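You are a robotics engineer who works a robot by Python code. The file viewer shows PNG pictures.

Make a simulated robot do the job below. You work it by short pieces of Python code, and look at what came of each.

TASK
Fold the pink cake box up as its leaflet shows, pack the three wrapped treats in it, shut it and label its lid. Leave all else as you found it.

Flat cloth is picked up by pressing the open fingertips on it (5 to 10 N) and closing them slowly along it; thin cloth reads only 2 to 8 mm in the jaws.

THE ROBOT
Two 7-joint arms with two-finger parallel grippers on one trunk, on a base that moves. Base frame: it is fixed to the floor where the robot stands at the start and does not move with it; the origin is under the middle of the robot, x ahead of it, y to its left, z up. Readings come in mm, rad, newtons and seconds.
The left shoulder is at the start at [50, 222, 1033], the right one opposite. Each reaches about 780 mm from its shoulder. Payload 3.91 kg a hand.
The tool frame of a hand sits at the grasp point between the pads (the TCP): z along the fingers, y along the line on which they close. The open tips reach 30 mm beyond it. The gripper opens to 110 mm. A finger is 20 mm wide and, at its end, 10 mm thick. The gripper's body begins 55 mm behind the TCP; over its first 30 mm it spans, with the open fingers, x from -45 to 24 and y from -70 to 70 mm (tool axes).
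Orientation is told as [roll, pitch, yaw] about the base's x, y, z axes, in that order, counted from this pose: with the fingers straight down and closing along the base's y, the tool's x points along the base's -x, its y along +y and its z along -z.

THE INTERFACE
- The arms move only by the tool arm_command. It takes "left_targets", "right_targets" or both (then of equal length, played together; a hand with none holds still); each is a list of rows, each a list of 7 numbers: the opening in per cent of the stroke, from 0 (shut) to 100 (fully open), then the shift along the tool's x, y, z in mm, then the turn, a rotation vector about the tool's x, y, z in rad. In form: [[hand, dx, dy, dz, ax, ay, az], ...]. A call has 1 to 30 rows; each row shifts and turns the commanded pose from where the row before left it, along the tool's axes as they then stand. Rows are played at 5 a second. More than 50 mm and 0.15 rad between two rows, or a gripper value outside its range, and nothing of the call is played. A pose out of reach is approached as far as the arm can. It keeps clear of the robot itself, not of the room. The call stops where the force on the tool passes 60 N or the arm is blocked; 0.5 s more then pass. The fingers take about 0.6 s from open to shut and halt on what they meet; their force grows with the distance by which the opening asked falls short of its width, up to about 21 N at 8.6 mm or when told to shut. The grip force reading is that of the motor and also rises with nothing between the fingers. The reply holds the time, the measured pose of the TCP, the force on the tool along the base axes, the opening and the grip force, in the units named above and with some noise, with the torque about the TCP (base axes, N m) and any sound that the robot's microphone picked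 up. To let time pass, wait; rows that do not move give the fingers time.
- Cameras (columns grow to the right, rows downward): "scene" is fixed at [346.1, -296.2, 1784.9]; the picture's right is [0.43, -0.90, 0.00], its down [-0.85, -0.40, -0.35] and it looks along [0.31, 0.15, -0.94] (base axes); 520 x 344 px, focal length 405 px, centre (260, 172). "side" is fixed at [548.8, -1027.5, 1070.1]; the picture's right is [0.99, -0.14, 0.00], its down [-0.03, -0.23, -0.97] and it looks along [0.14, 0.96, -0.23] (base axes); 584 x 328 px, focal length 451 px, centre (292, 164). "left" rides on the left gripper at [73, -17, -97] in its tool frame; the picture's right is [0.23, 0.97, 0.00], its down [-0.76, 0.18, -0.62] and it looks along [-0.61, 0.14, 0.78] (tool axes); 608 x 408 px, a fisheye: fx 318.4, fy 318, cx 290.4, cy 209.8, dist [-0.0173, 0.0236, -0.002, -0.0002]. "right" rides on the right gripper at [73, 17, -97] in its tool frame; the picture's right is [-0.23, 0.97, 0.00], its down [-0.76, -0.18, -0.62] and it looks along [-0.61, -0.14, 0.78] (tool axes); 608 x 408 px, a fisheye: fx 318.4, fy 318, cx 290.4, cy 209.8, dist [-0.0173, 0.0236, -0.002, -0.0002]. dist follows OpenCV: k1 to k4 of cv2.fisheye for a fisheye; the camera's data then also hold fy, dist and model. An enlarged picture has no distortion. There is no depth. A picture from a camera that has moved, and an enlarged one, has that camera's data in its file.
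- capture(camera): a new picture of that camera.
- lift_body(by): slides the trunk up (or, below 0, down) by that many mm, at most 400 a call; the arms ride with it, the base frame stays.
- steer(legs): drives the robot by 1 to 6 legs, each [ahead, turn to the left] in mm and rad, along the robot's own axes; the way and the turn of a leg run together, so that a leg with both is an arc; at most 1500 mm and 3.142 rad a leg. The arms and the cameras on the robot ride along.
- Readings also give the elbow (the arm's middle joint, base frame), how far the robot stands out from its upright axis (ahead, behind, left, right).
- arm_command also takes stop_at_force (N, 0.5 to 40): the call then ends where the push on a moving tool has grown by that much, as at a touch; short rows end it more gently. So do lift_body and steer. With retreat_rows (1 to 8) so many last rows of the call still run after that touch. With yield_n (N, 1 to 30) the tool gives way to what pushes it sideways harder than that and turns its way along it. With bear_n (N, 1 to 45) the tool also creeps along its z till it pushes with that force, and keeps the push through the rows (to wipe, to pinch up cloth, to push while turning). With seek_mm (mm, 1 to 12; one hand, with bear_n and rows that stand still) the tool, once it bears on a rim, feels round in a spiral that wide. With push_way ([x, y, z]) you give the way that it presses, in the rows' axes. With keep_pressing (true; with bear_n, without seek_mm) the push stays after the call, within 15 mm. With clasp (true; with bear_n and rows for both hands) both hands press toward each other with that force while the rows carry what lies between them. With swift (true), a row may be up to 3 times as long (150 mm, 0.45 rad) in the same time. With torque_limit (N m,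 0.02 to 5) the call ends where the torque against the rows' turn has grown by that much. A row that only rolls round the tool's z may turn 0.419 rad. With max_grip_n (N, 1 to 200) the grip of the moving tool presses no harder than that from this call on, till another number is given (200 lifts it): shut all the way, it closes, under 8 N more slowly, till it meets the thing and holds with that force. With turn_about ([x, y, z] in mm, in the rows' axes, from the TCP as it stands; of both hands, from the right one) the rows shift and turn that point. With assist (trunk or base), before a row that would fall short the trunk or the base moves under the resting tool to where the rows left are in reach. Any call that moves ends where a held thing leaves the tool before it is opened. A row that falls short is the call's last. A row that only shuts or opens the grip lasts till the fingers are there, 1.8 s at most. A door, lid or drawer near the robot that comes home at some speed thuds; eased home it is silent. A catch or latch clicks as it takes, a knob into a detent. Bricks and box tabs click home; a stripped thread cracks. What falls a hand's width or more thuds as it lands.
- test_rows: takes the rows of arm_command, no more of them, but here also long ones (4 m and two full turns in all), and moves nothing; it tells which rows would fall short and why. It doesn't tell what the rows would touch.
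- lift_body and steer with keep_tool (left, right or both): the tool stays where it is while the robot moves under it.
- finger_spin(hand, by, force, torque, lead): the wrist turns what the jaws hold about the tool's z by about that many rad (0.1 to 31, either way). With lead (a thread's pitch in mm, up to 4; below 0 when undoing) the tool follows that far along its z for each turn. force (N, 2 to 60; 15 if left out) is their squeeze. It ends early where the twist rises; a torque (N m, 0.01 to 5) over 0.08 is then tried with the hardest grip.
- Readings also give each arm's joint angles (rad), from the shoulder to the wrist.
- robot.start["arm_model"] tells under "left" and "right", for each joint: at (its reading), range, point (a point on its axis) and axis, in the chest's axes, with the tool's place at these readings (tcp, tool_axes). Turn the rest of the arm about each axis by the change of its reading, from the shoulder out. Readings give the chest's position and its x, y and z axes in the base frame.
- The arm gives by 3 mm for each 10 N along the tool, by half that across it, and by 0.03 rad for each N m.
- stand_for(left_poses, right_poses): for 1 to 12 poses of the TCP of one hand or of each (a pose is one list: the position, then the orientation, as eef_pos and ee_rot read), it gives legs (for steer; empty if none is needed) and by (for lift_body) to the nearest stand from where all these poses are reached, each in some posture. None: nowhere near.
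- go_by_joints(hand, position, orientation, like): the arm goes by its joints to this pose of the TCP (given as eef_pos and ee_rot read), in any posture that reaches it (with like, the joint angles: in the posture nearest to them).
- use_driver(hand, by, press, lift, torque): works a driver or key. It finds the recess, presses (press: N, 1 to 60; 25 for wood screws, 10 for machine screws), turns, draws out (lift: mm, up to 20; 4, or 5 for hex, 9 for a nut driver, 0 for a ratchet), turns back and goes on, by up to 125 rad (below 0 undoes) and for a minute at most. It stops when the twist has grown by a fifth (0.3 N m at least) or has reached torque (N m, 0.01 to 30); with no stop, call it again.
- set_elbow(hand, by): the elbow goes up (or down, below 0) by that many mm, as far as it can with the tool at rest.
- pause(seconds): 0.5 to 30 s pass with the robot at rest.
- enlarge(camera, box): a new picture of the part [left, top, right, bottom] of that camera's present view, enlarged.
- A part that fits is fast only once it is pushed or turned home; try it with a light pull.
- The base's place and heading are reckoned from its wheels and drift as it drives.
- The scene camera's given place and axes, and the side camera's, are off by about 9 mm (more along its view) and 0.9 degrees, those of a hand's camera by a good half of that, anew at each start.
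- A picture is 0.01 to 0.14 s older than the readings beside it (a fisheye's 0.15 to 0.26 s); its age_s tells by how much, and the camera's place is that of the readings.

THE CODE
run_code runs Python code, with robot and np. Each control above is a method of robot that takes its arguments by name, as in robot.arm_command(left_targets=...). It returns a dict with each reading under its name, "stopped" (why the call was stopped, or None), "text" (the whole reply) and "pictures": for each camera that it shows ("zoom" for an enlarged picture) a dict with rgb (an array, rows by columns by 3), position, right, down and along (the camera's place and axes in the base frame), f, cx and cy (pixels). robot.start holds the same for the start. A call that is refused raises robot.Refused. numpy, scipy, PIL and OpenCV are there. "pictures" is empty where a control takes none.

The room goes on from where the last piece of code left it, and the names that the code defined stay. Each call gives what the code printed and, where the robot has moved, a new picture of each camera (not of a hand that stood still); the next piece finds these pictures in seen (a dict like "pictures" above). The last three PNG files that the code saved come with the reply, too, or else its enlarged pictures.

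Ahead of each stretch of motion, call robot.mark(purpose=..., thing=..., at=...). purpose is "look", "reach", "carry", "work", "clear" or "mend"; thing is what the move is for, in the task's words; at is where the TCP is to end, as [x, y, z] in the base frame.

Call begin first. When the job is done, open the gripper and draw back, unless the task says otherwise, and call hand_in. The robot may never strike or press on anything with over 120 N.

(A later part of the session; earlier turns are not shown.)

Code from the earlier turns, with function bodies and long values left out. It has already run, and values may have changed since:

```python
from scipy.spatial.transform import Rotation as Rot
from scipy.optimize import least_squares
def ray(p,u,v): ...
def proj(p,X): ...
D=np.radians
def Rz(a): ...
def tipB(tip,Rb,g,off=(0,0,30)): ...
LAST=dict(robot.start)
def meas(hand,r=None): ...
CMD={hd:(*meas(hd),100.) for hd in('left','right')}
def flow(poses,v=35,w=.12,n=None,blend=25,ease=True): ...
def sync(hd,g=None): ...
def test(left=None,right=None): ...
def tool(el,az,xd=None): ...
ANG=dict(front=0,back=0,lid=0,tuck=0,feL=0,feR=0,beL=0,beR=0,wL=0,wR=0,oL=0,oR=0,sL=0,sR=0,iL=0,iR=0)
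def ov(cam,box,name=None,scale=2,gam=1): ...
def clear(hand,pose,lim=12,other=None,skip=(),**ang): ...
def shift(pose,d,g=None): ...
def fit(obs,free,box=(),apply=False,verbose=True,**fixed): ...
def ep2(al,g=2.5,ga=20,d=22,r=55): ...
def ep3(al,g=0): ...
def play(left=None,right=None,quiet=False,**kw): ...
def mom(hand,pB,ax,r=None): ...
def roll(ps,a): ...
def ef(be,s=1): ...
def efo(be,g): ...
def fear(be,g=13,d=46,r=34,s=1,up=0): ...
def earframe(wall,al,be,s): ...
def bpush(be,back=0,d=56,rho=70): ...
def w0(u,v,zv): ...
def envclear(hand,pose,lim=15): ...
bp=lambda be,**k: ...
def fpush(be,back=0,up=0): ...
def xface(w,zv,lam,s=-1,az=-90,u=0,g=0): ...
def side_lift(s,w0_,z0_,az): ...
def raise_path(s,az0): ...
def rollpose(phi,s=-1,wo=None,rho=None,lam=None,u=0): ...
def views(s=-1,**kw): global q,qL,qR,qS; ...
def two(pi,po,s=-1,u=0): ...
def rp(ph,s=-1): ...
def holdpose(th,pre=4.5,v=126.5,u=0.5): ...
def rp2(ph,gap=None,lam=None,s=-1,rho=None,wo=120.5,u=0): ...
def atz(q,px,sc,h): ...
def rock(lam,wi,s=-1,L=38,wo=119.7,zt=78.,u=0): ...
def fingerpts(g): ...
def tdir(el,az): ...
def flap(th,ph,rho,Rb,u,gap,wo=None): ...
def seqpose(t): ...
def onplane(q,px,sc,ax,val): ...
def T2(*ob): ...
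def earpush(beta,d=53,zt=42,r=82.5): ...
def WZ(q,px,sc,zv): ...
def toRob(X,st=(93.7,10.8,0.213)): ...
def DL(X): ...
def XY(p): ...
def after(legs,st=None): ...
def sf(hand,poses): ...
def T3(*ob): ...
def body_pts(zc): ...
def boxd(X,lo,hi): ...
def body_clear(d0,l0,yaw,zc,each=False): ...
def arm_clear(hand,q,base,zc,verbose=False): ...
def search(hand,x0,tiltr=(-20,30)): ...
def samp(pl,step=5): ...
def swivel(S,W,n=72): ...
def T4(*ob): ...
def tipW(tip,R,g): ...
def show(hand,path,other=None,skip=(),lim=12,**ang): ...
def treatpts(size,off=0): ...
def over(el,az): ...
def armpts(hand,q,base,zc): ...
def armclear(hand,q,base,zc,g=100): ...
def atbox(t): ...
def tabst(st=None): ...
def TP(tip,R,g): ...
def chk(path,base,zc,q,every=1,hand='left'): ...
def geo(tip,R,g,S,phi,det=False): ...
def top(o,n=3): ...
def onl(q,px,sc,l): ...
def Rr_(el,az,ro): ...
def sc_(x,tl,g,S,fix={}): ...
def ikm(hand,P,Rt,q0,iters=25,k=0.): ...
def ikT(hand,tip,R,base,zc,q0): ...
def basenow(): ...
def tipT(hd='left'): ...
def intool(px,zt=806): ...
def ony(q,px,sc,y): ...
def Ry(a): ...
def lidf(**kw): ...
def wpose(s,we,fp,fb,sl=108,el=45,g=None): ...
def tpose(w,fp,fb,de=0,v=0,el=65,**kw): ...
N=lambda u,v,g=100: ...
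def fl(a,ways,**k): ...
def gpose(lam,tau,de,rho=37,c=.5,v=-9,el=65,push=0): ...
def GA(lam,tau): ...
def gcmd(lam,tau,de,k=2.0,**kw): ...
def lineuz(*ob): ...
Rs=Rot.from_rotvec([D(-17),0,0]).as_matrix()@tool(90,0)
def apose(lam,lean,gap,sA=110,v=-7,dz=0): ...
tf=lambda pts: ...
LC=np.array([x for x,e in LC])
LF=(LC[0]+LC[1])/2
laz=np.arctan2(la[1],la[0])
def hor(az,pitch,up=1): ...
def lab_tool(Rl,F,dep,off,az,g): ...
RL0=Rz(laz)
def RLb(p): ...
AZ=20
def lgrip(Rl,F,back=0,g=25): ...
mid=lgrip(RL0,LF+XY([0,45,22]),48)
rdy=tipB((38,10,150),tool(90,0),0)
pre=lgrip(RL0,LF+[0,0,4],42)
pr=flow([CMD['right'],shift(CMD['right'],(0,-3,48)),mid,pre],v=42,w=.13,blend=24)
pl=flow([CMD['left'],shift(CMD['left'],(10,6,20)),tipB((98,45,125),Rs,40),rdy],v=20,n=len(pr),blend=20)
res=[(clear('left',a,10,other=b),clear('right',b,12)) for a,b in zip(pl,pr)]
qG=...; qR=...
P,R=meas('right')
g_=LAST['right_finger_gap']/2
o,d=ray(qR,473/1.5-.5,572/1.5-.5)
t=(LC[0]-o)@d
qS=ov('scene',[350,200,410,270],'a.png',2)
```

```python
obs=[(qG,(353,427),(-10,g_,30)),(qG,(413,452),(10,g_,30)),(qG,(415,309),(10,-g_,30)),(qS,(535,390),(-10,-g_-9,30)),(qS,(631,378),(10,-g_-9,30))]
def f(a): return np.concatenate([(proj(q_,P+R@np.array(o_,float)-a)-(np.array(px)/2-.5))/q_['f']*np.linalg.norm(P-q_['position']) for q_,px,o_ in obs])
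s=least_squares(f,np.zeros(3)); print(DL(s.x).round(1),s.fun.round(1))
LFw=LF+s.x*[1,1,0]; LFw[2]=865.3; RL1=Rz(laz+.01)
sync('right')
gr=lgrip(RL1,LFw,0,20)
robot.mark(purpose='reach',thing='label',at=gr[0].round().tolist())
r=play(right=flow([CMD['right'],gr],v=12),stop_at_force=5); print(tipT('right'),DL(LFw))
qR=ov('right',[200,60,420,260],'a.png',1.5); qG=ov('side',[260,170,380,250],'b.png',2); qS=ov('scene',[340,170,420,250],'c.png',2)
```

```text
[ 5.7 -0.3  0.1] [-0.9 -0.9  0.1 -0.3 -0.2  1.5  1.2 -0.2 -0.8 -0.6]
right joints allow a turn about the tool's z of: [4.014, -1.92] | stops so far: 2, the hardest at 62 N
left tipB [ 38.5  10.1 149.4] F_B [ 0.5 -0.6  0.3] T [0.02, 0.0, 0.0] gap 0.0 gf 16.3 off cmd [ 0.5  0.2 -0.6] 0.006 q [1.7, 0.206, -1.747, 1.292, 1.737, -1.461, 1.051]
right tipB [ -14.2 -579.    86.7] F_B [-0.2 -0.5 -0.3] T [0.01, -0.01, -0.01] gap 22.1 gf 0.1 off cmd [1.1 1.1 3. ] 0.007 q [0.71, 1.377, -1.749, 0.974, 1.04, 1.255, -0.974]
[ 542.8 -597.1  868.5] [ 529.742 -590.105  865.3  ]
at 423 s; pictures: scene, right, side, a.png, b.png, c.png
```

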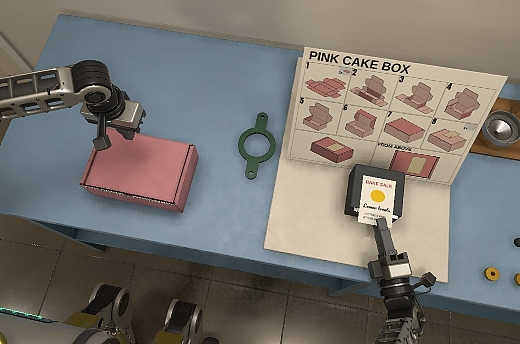

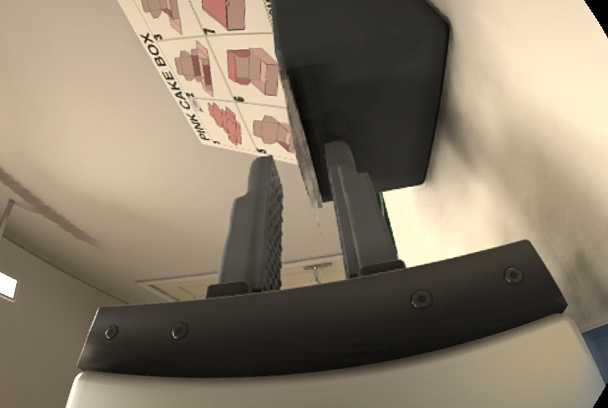

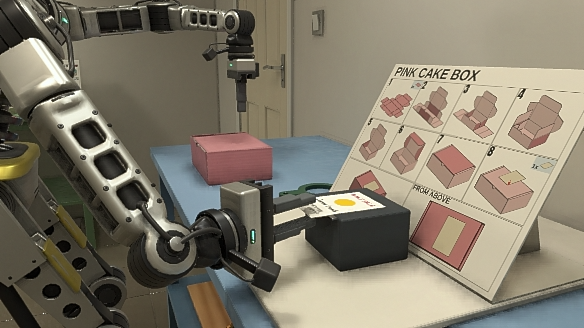

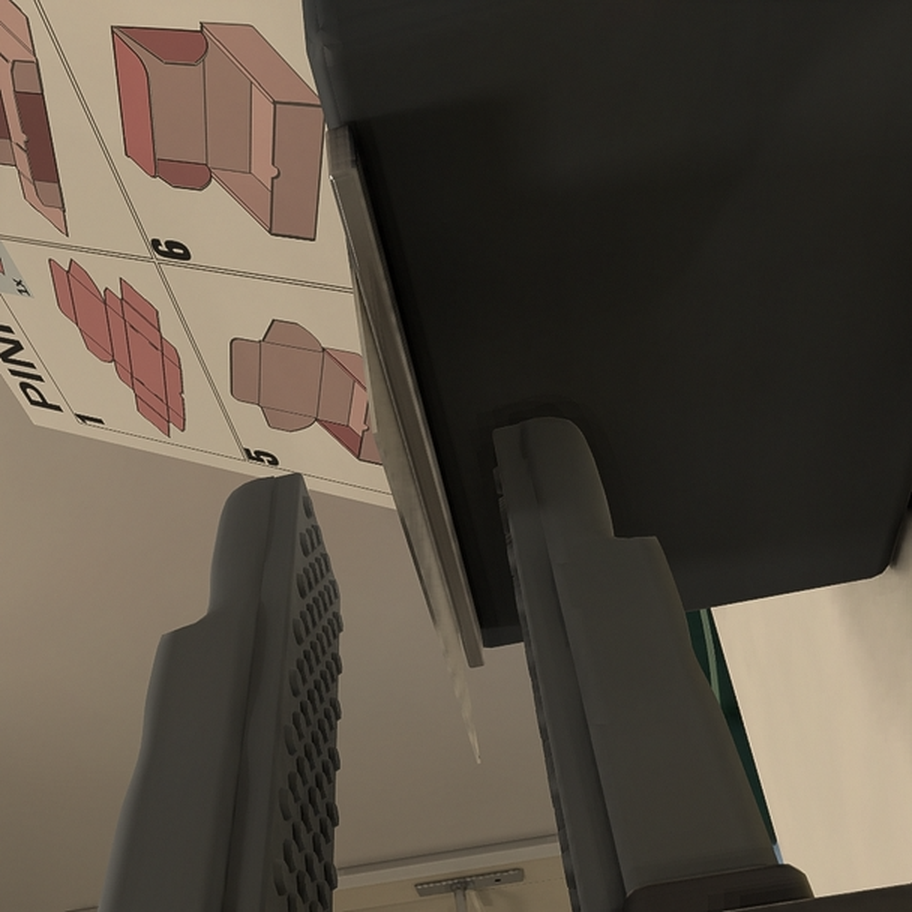

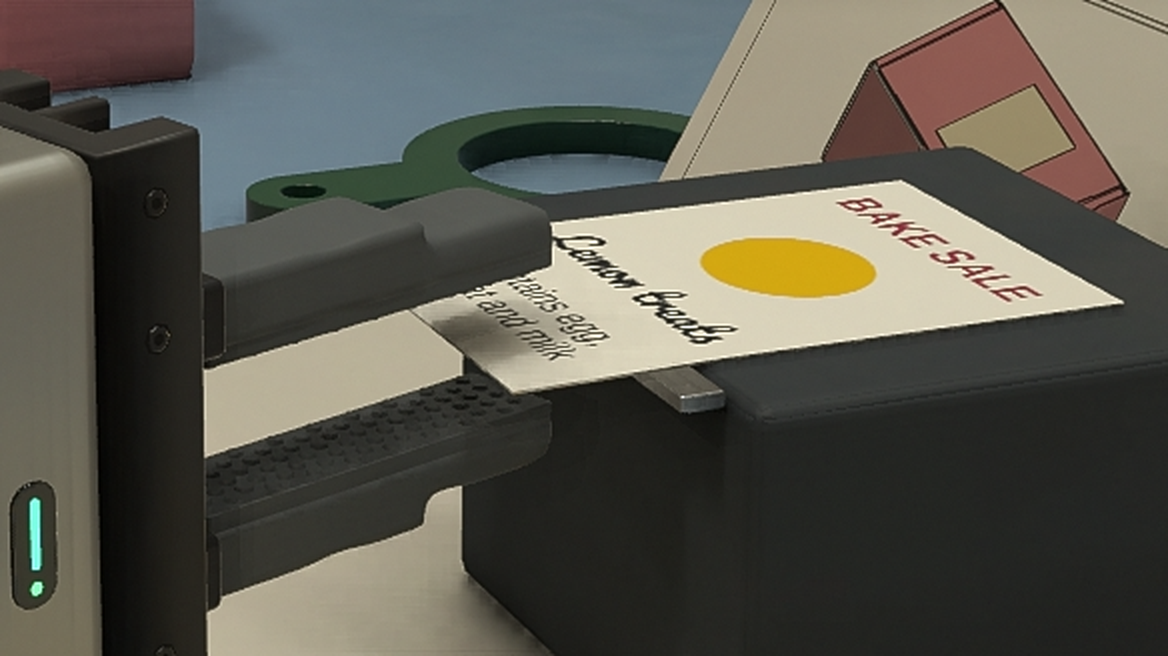

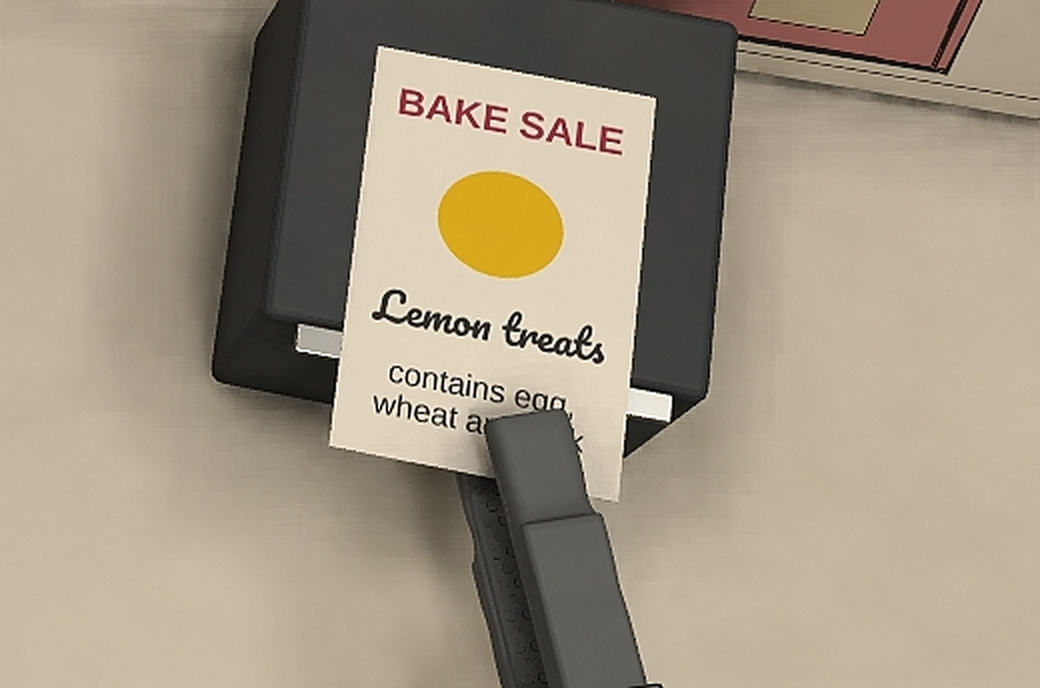

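```python
sync('right'); g0=CMD['right']
g1=(g0[0]+[0,0,-3.0],g0[1],9.); g2=(g1[0],g1[1],0.)
r=play(right=[g1,g2,g2]); print(tipT('right'))
Pg,Rg=meas('right'); LT=(Rg.T@(LFw-Pg),Rg.T@RL1)   # label in the tool
lh=RL1[:,0]
out=(g2[0]-22*lh+[0,0,12],g2[1],0.)
robot.mark(purpose='carry',thing='label',at=out[0].round().tolist())
r=play(right=flow([g2,(g2[0]-8*lh+[0,0,1.5],g2[1],0.),out],v=6,blend=6),stop_at_force=12); print(tipT('right'))
qG=ov('side',[250,160,400,270],'b.png',2); qS=ov('scene',[335,160,420,260],'c.png',2)
```

```text
left_mean force: [0.26, -0.12, 0.05] | right_mean force: [-2.42, -0.76, 3.48] | right joints allow a turn about the tool's z of: [4.014, -1.92] | stops so far: 2, the hardest at 62 N
left tipB [ 38.3  10.2 149.5] F_B [-0.6  0.2  0.1] T [-0.01, 0.01, -0.02] gap 0.0 gf 16.0 off cmd [ 0.2  0.4 -0.5] 0.006 q [1.7, 0.206, -1.747, 1.292, 1.737, -1.459, 1.051]
right tipB [ -14.5 -579.6   86.2] F_B [-2.2  0.2  2.6] T [0.08, -0.15, 0.15] gap 0.1 gf 20.8 off cmd [-0.2 -0.7  2.3] 0.008 q [0.705, 1.367, -1.747, 0.958, 1.047, 1.269, -0.976]
[ 542.5 -597.7  868. ]
right joints allow a turn about the tool's z of: [4.014, -1.92] | stops so far: 2, the hardest at 62 N | stopped in row 3 (right hand): the force on the tool changed by as much as was asked; the commanded pose now lies on the row's line, as far along as the tool got
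STOPPED stopped in row 3 (right hand): the force on the tool changed by as much as was asked; the commanded pose now lies on the row's line, as far along as the tool got 
left tipB [ 38.7  10.  149.2] F_B [-0.4  0.1  0.3] T [0.04, -0.01, -0.01] gap 0.0 gf 16.1 off cmd [ 0.7  0.2 -0.8] 0.006 q [1.7, 0.206, -1.747, 1.29, 1.737, -1.459, 1.049]
right tipB [ -14.9 -578.1   86.3] F_B [ 1.7 -0.3  0.6] T [0.0, 0.0, -0.02] gap 0.1 gf 20.5 off cmd [0. 0. 0.] 0.0 q [0.696, 1.375, -1.738, 0.97, 1.049, 1.267, -0.981]
[ 542.2 -596.1  868.1]
at 425 s; pictures: scene, right, side, b.png, c.png
```

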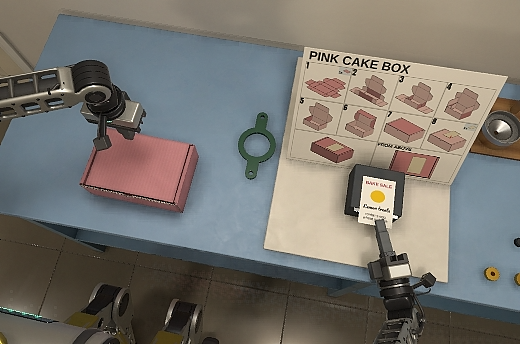

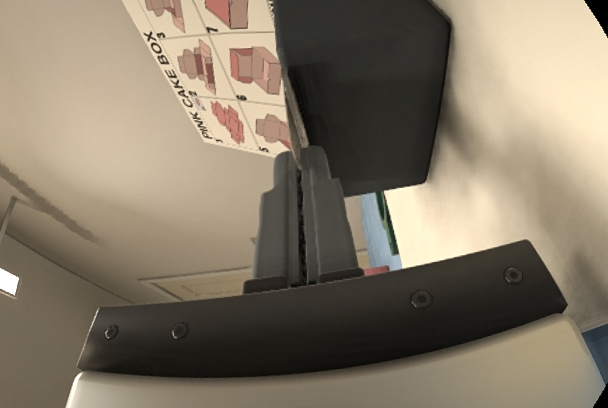

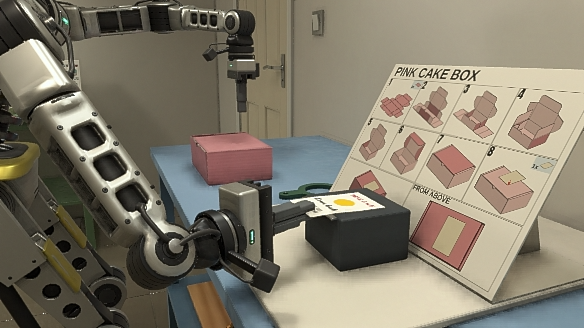

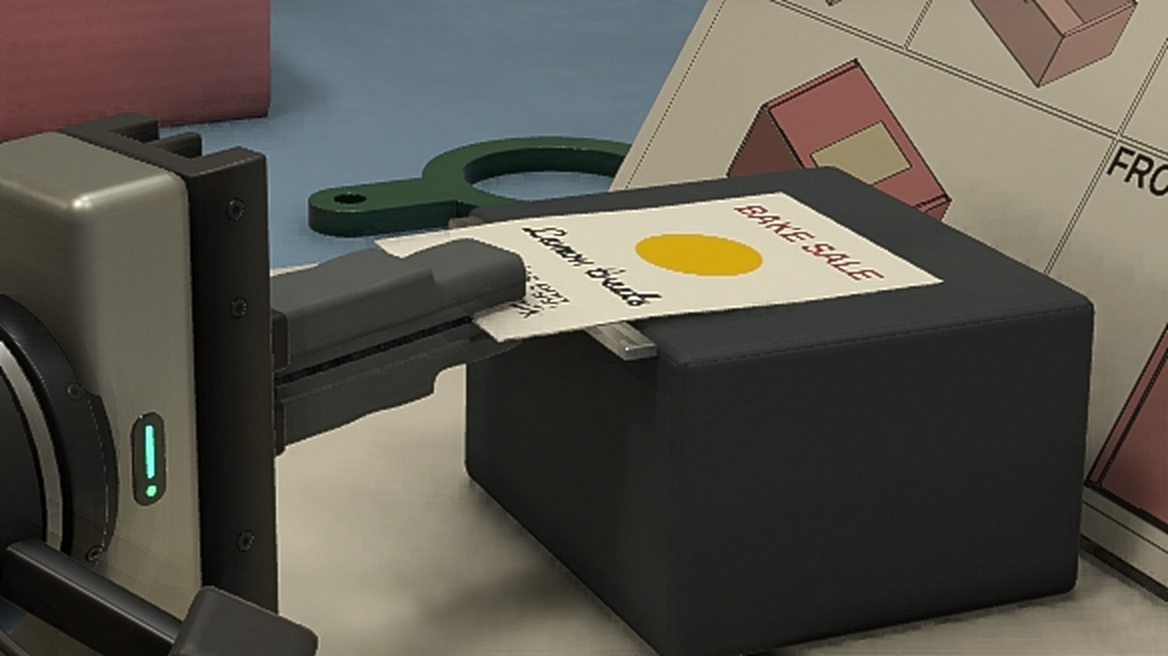

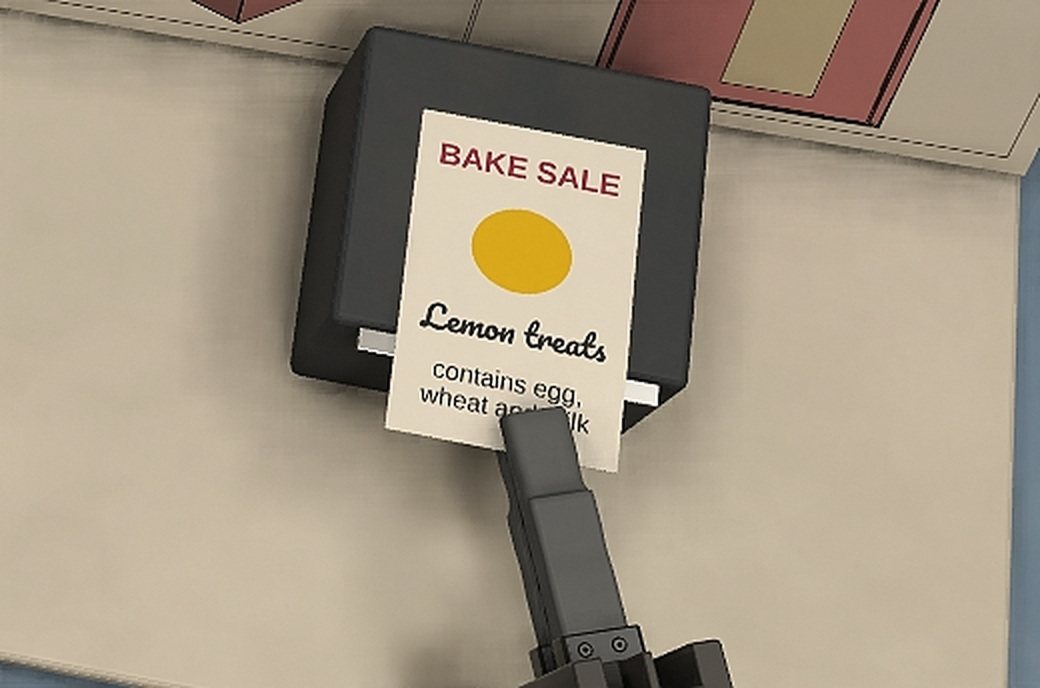

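```python
qG=ov('side',[280,185,360,235],'a.png',2); qB_=ov('side',[195,240,305,315],'b.png',2,gam=.7); qR=ov('right',[240,40,360,220],'c.png',1.5,gam=.7)
P,R=meas('right')
for off in [(24,66,-55),(-24,66,-55),(-24,66,-105),(24,66,-105),(78,17,-104)]: print(DL(P+R@np.array(off,float)).round(1))
print(LAST['text'])
```

```text
[ 471.5 -647.5  800.8]
[ 455.3 -602.3  800.5]
[ 408.2 -619.3  799.7]
[ 424.5 -664.5  799.9]
[ 442.9 -714.9  849.3]
t: 425.1
left_eef_pos: [593.8, 135.3, 961.0]
left_ee_rot: [-0.005, -0.001, 0.219]
left_contact_force: [-0.4, 0.0, 0.3]
left_ft_torque: [0.04, -0.01, -0.01]
left_finger_gap: 0.0
left_grasp_force: 16.1
left_joint angles: [1.7, 0.206, -1.747, 1.29, 1.737, -1.459, 1.049]
left_elbow: [384.8, 338.5, 1177.8]
right_eef_pos: [642.9, -467.3, 867.6]
right_ee_rot: [-1.588, 0.006, 2.156]
right_contact_force: [1.7, 0.1, 0.6]
right_ft_torque: [0.0, 0.0, -0.02]
right_finger_gap: 0.1
right_grasp_force: 20.5
right_joint angles: [0.696, 1.375, -1.738, 0.97, 1.049, 1.267, -0.981]
right_elbow: [324.5, -474.7, 1085.5]
right joints allow a turn about the tool's z of: [4.014, -1.92]
trunk travel left (down, up): [-387.0, 96.0]
robot x, y, heading: [109.5, 2.7, 0.234]
stands out: [546.0, 293.0, 330.0, 711.0]
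chest position: [111.7, -0.9, 1144.8]
chest axes: [[0.9732, 0.2301, 0.0001], [-0.2301, 0.9732, 0.0], [-0.0001, 0.0, 1.0]]
stops so far: 2, the hardest at 62 N
stopped in row 3 (right hand): the force on the tool changed by as much as was asked; the commanded pose now lies on the row's line, as far along as the tool got
at 425 s; pictures: a.png, b.png, c.png
```

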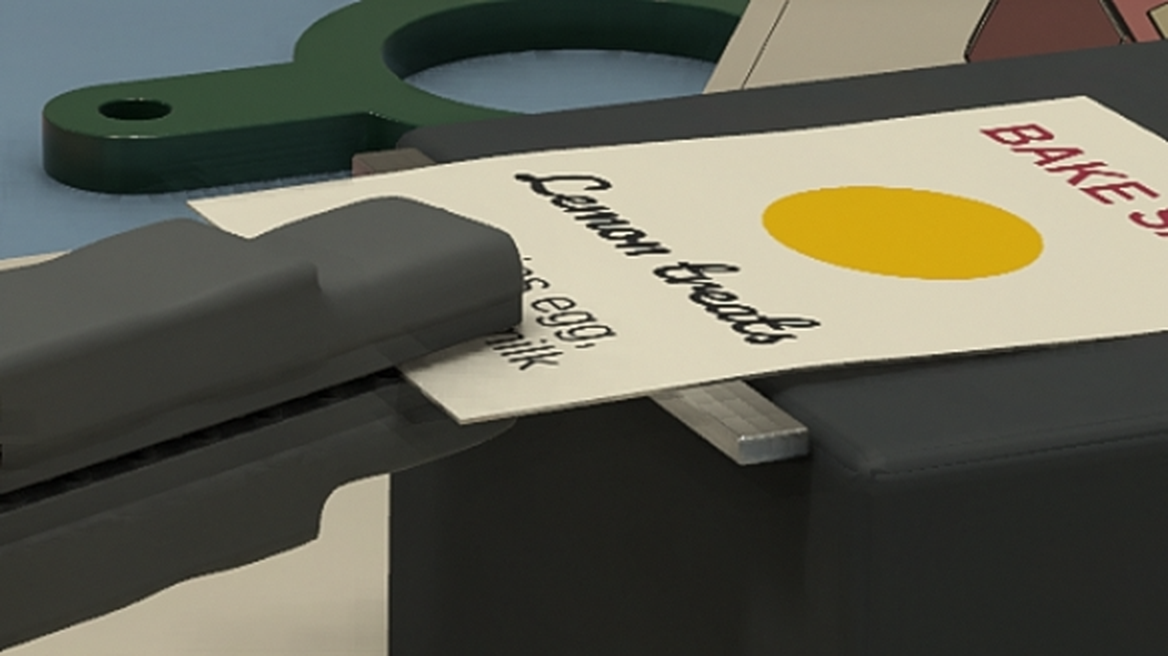

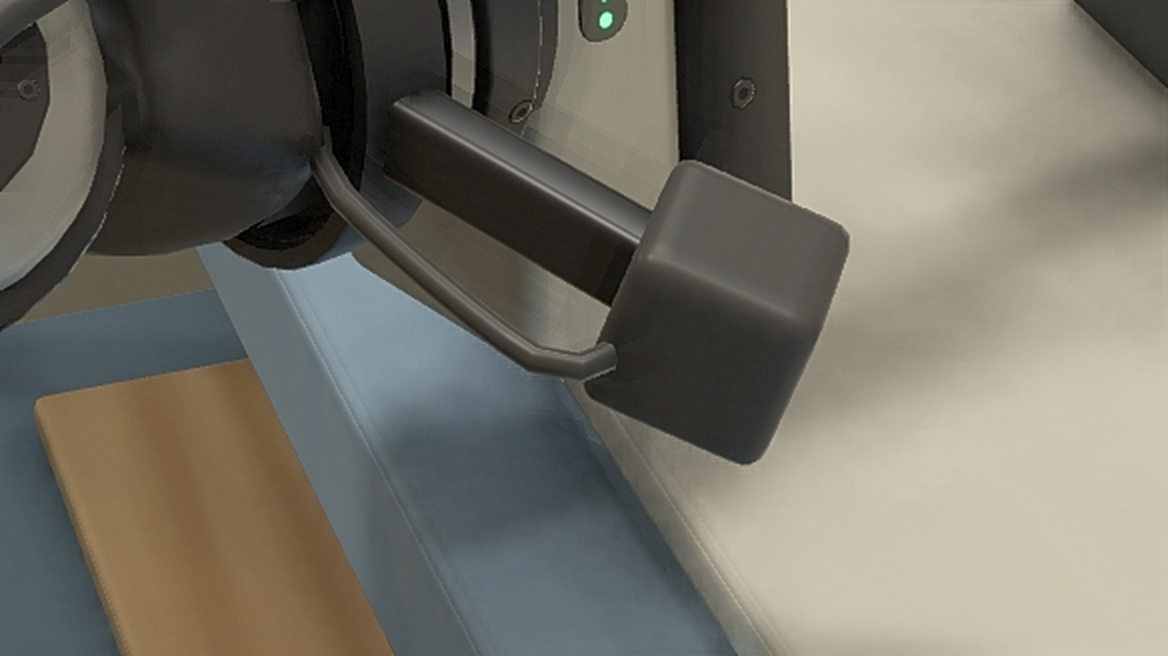

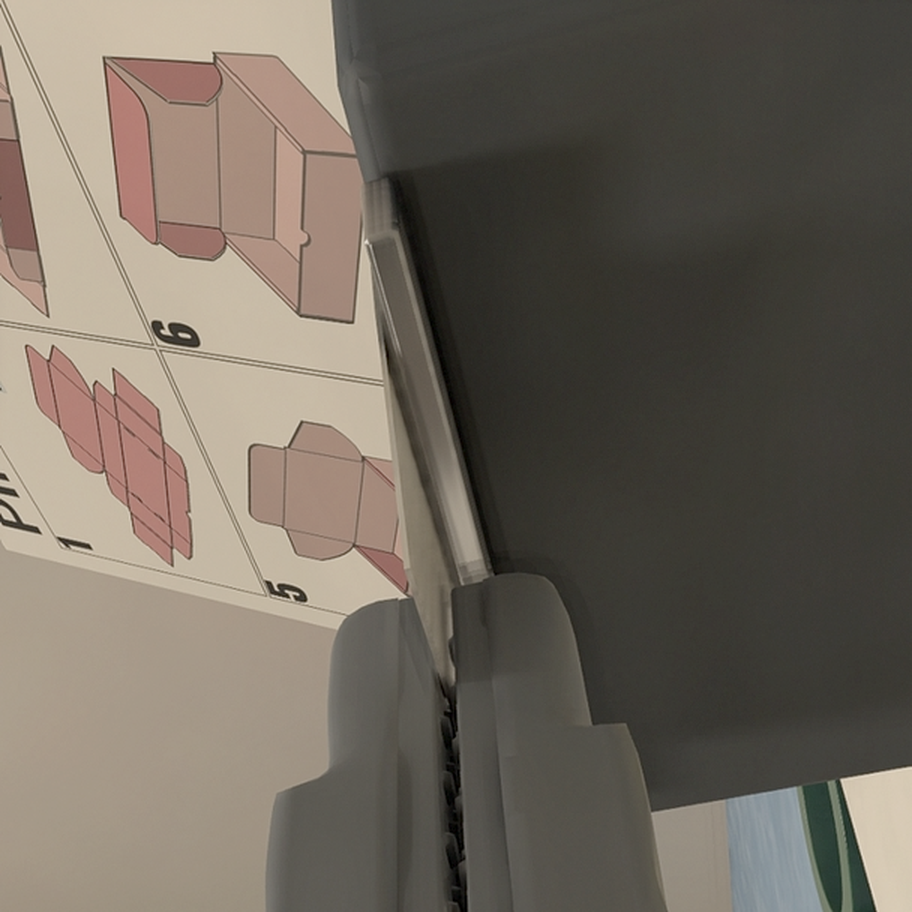

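```python
sync('right'); Pg,Rg=meas('right'); tip0=Pg+30*Rg[:,2]; lat=RL1[:,1]
def peel(dx,dz,p): return tipW(tip0+dx*lh+[0,0,dz],Rot.from_rotvec(lat*D(p)).as_matrix()@Rg,0)
pp=flow([CMD['right'],peel(2,8,8),peel(7.5,21,24),peel(13,39,30),peel(19,58,30),peel(18,68,28)],v=7,w=.07,blend=6)
test(right=pp); print(len(pp))
robot.mark(purpose='work',thing='label',at=pp[-1][0].round().tolist())
r=play(right=pp,stop_at_force=10); print(tipT('right'))
qG=ov('side',[250,130,410,250],'b.png',2); qS=ov('scene',[335,160,430,260],'c.png',2)
```

```text
right 15 every row is in reach
15
right joints allow a turn about the tool's z of: [3.142, -2.967] | stops so far: 2, the hardest at 62 N
left tipB [ 38.5  10.  149.2] F_B [-0.5  0.   0.7] T [0.03, 0.03, -0.01] gap 0.0 gf 16.2 off cmd [ 0.5  0.1 -0.8] 0.006 q [1.7, 0.206, -1.747, 1.292, 1.737, -1.459, 1.051]
right tipB [   3.2 -576.   155.5] F_B [ 0.5 -0.  -0.4] T [-0.01, -0.01, -0.03] gap 0.1 gf 20.7 off cmd [0.1 1.7 1.2] 0.001 q [0.941, 1.679, -1.438, 1.314, 0.045, 0.714, -0.031]
[ 560.3 -594.5  937.3]
at 429 s; pictures: scene, right, side, b.png, c.png
```

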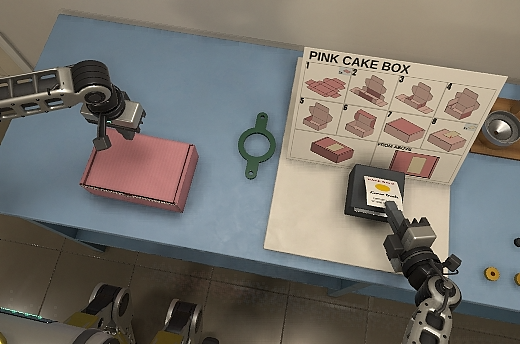

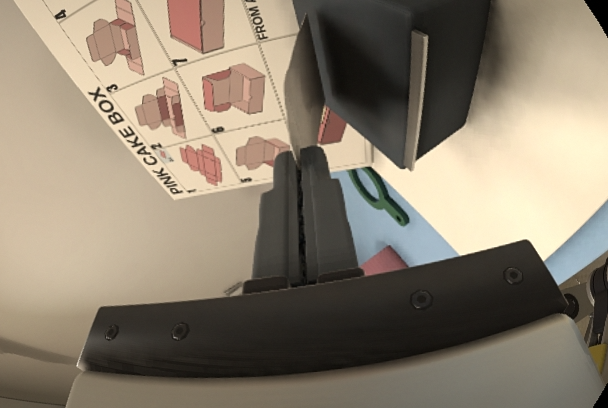

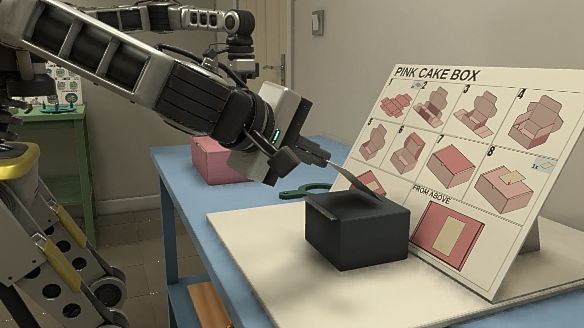

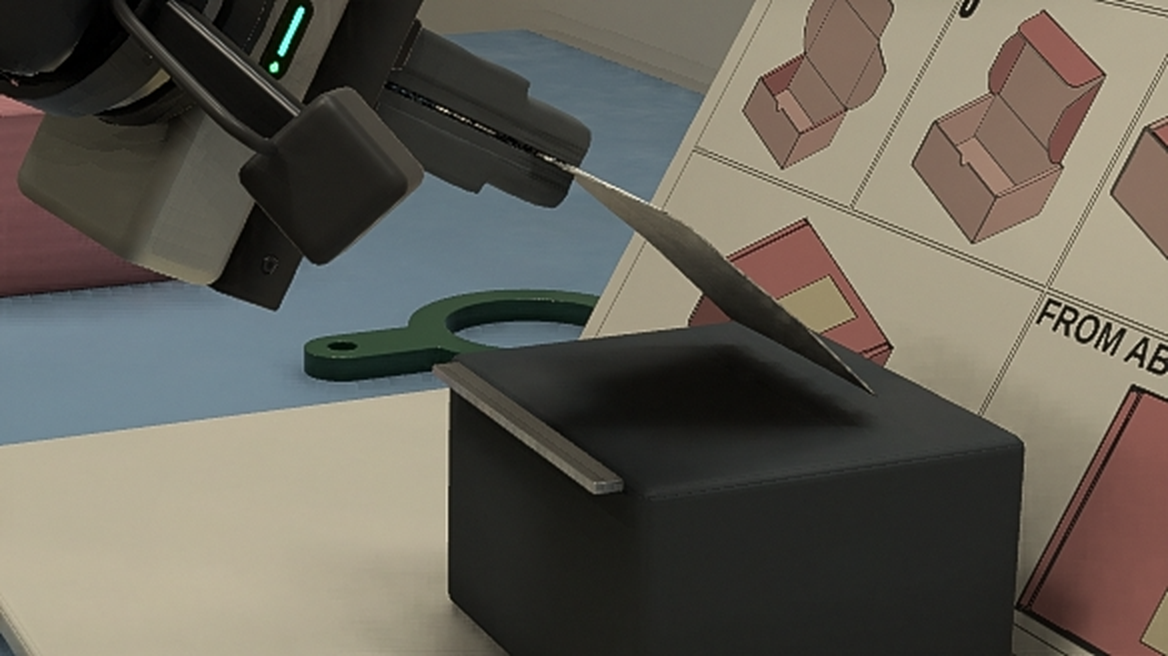

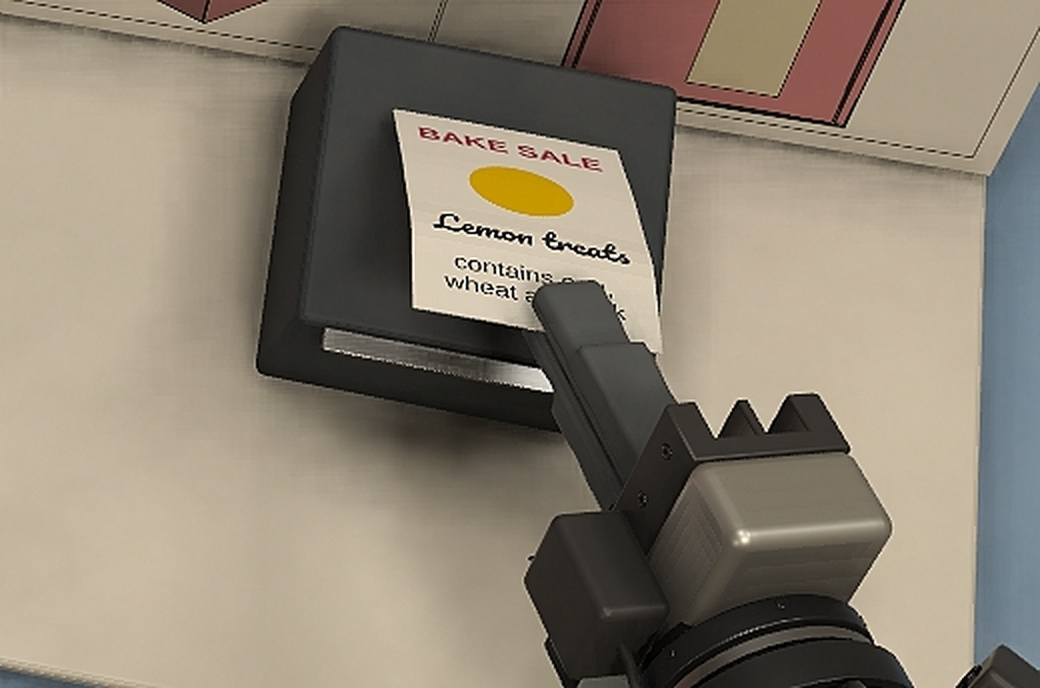

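```python
print(T3((qS,(618,150),2),(qG,(874,395),2)),T3((qS,(660,353),2),(qG,(575,176),2)))
pp=flow([CMD['right'],peel(20,82,26),peel(12,100,20)],v=8,w=.06,blend=6)
robot.mark(purpose='carry',thing='label',at=pp[-1][0].round().tolist())
r=play(right=pp,stop_at_force=8); print(tipT('right'))
qG=ov('side',[270,110,410,230],'b.png',2); qS=ov('scene',[335,160,430,260],'c.png',2); qR=ov('right',[200,0,420,220],'a.png',1.5)
```

```text
(array([ 633. , -629. ,  874.6]), array([1., 1.])) (array([ 545.3, -628.5,  938.6]), array([0.9, 0.9]))
right joints allow a turn about the tool's z of: [3.316, -2.967] | stops so far: 2, the hardest at 62 N
left tipB [ 38.5  10.1 149.2] F_B [ 0.1 -0.1  0.4] T [-0.04, -0.02, -0.02] gap 0.0 gf 15.5 off cmd [ 0.5  0.2 -0.8] 0.006 q [1.7, 0.206, -1.747, 1.292, 1.737, -1.459, 1.051]
right tipB [  -2.9 -577.9  185.1] F_B [-0.1  0.2 -0.6] T [-0.01, 0.04, 0.02] gap 0.1 gf 21.1 off cmd [-0.   0.  -1.2] 0.005 q [0.991, 1.733, -1.504, 1.365, 0.26, 0.74, -0.246]
[ 554.1 -596.2  966.9]
at 431 s; pictures: scene, right, side, b.png, c.png, a.png
```

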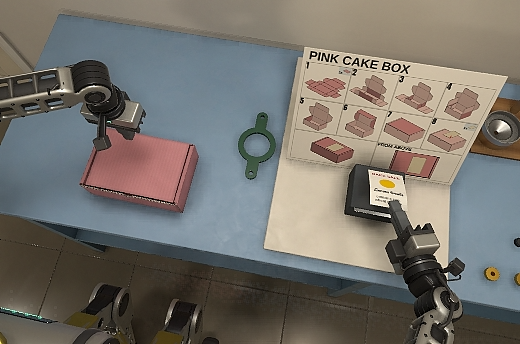

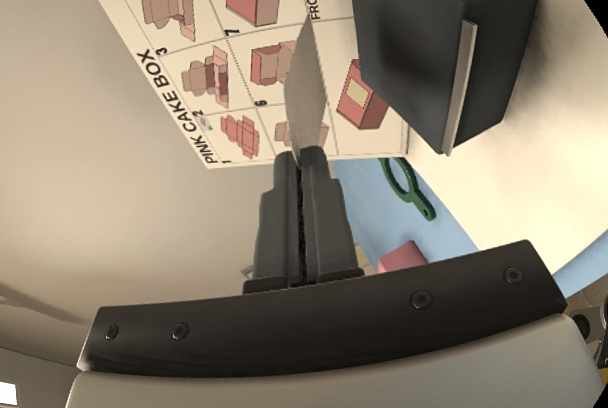

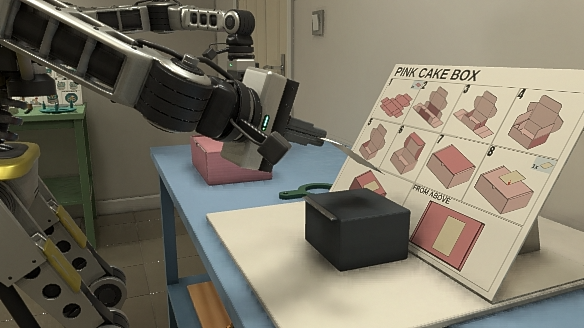

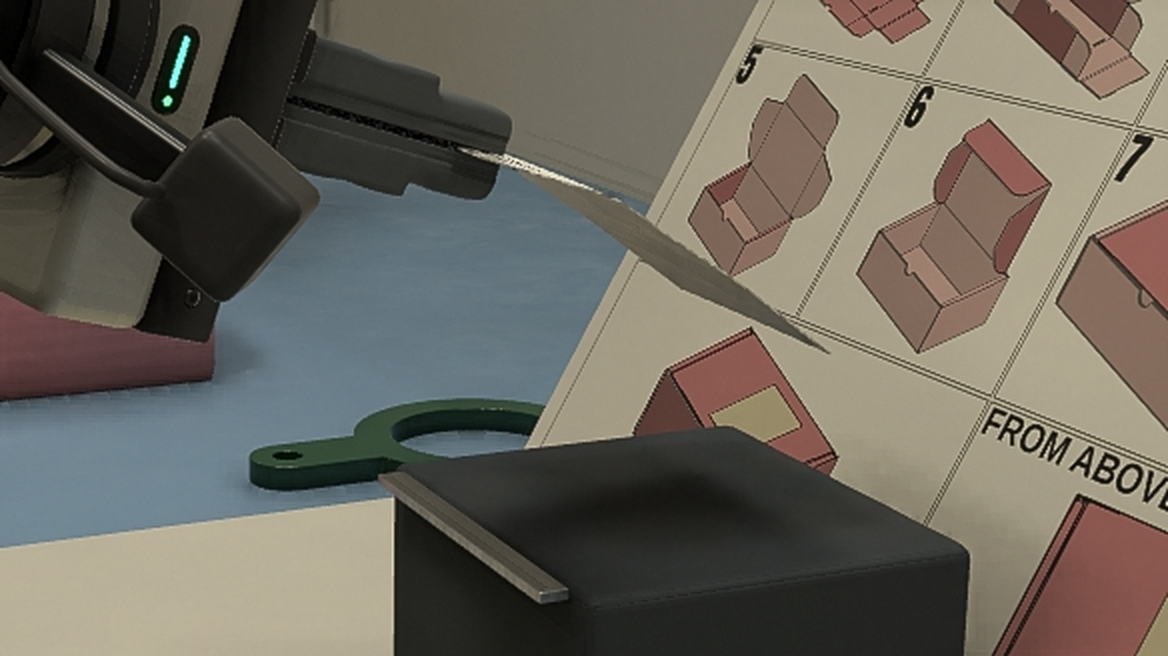

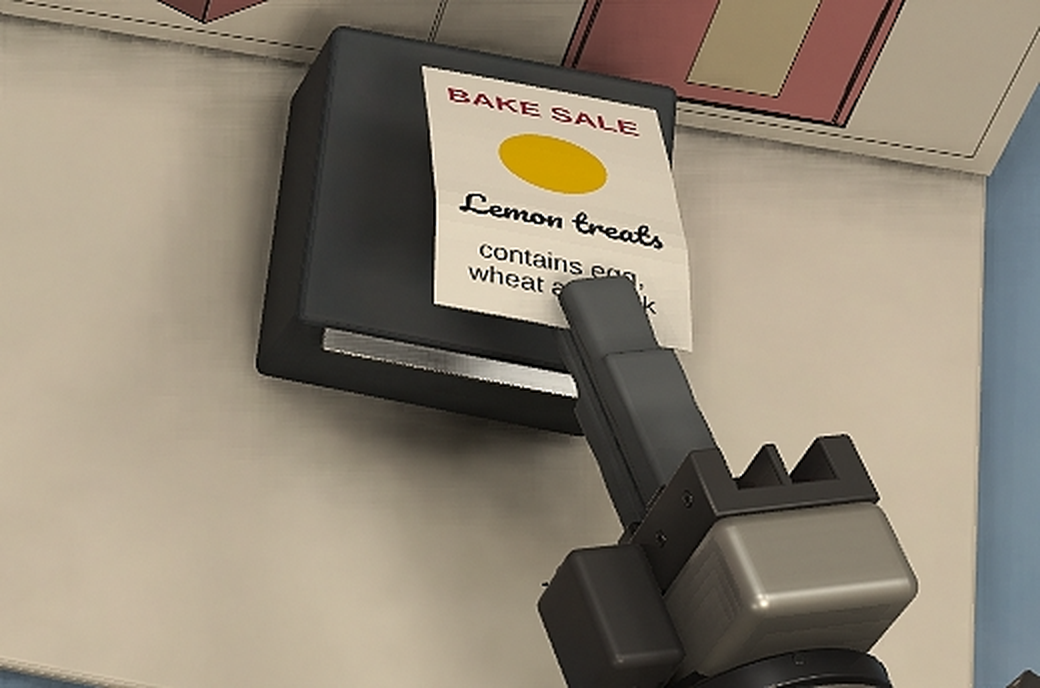

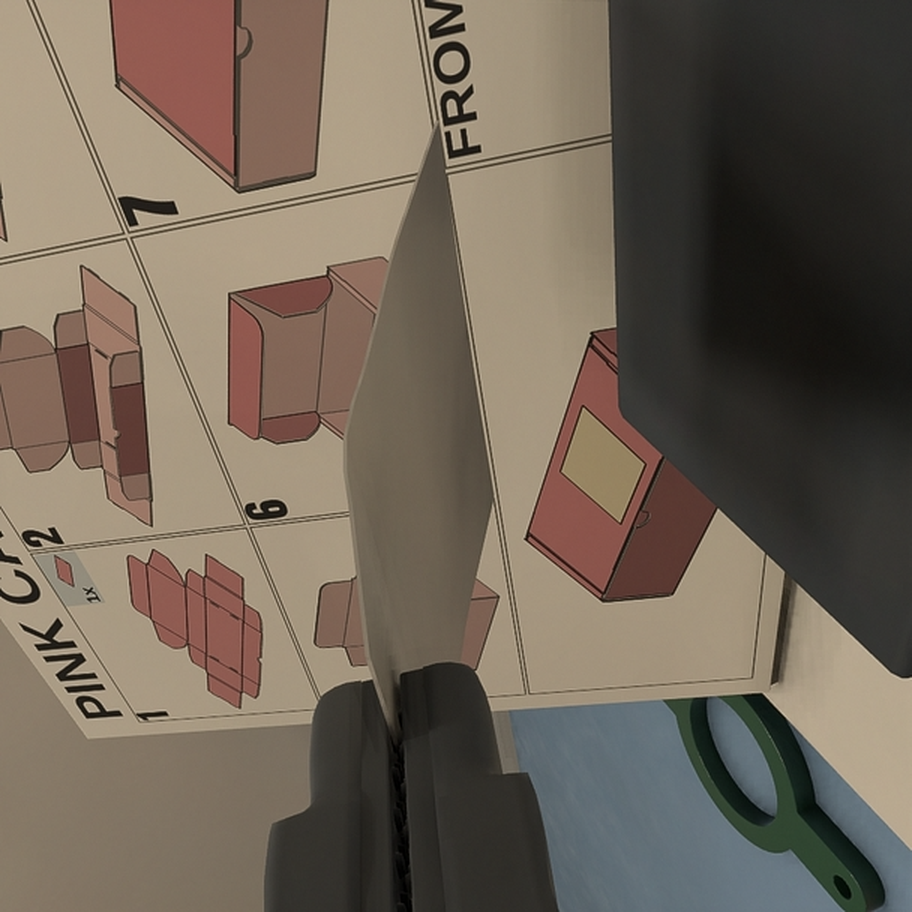

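```python
P,R=meas('right'); tipn=P+30*R[:,2]; off=s.x*[1,1,0]
def sh(q_): q2=dict(q_); q2['position']=q_['position']+off; return q2
FRr=T4((sh(qS),(657,109),2),(sh(qG),(830,353),2),(qR,(437,122),1.5)); FLr=T4((sh(qS),(421,66),2),(qR,(494,500),1.5)); NRr=T4((sh(qS),(692,351),2),(sh(qG),(505,158),2))
Rl=R@LT[1]     # axes of the held end of the label
for nm,(x,e) in (('far R',FRr),('far L',FLr),('near R',NRr)): print(nm,((x-tipn)@RL1).round(1),((x-tipn)@Rl).round(1),e)
o,d=ray(sh(qS),434/2-.5,303/2-.5); n=Rl[:,2]; NL=o+d*((tipn-o)@n)/(d@n); print('near L',((NL-tipn)@Rl).round(1)); print('held end pitch',np.degrees(np.arcsin(-Rl[2,0])),'roll',np.degrees(np.arcsin(Rl[2,1])))
for px in [(380,690),(345,470),(345,435),(362,360),(400,225)]:
    o,d=ray(qR,px[0]/1.5-.5,px[1]/1.5-.5); X=o+d*(((FRr[0]-o)@RL1[:,1])/(d@RL1[:,1])); print('edge',((X-tipn)@RL1).round(1))
qL=ov('left',[90,0,510,220],'a.png',2); qS5=ov('scene',[70,120,210,225],'b.png',2)
```

```text
far R [ 85.  -31.7 -51.9] [ 97.7 -31.2 -19.9] [1.4 1.4 1.9]
far L [ 85.1  44.6 -51. ] [ 97.1  45.1 -19.3] [0.8 0.8]
near R [ -9.4 -33.    2. ] [ -9.3 -33.1  -1.2] [2.3 2.3]
near L [-13.2  44.8  -0. ]
held end pitch 19.84698118030055 roll 0.0920822434207305
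edge [-17.2 -31.7   4.7]
edge [ 16.4 -31.7  -5.8]
edge [ 22.3 -31.7  -8.4]
edge [ 34.6 -31.7 -16.1]
edge [ 59.4 -31.7 -33.2]
at 431 s; pictures: a.png, b.png
```

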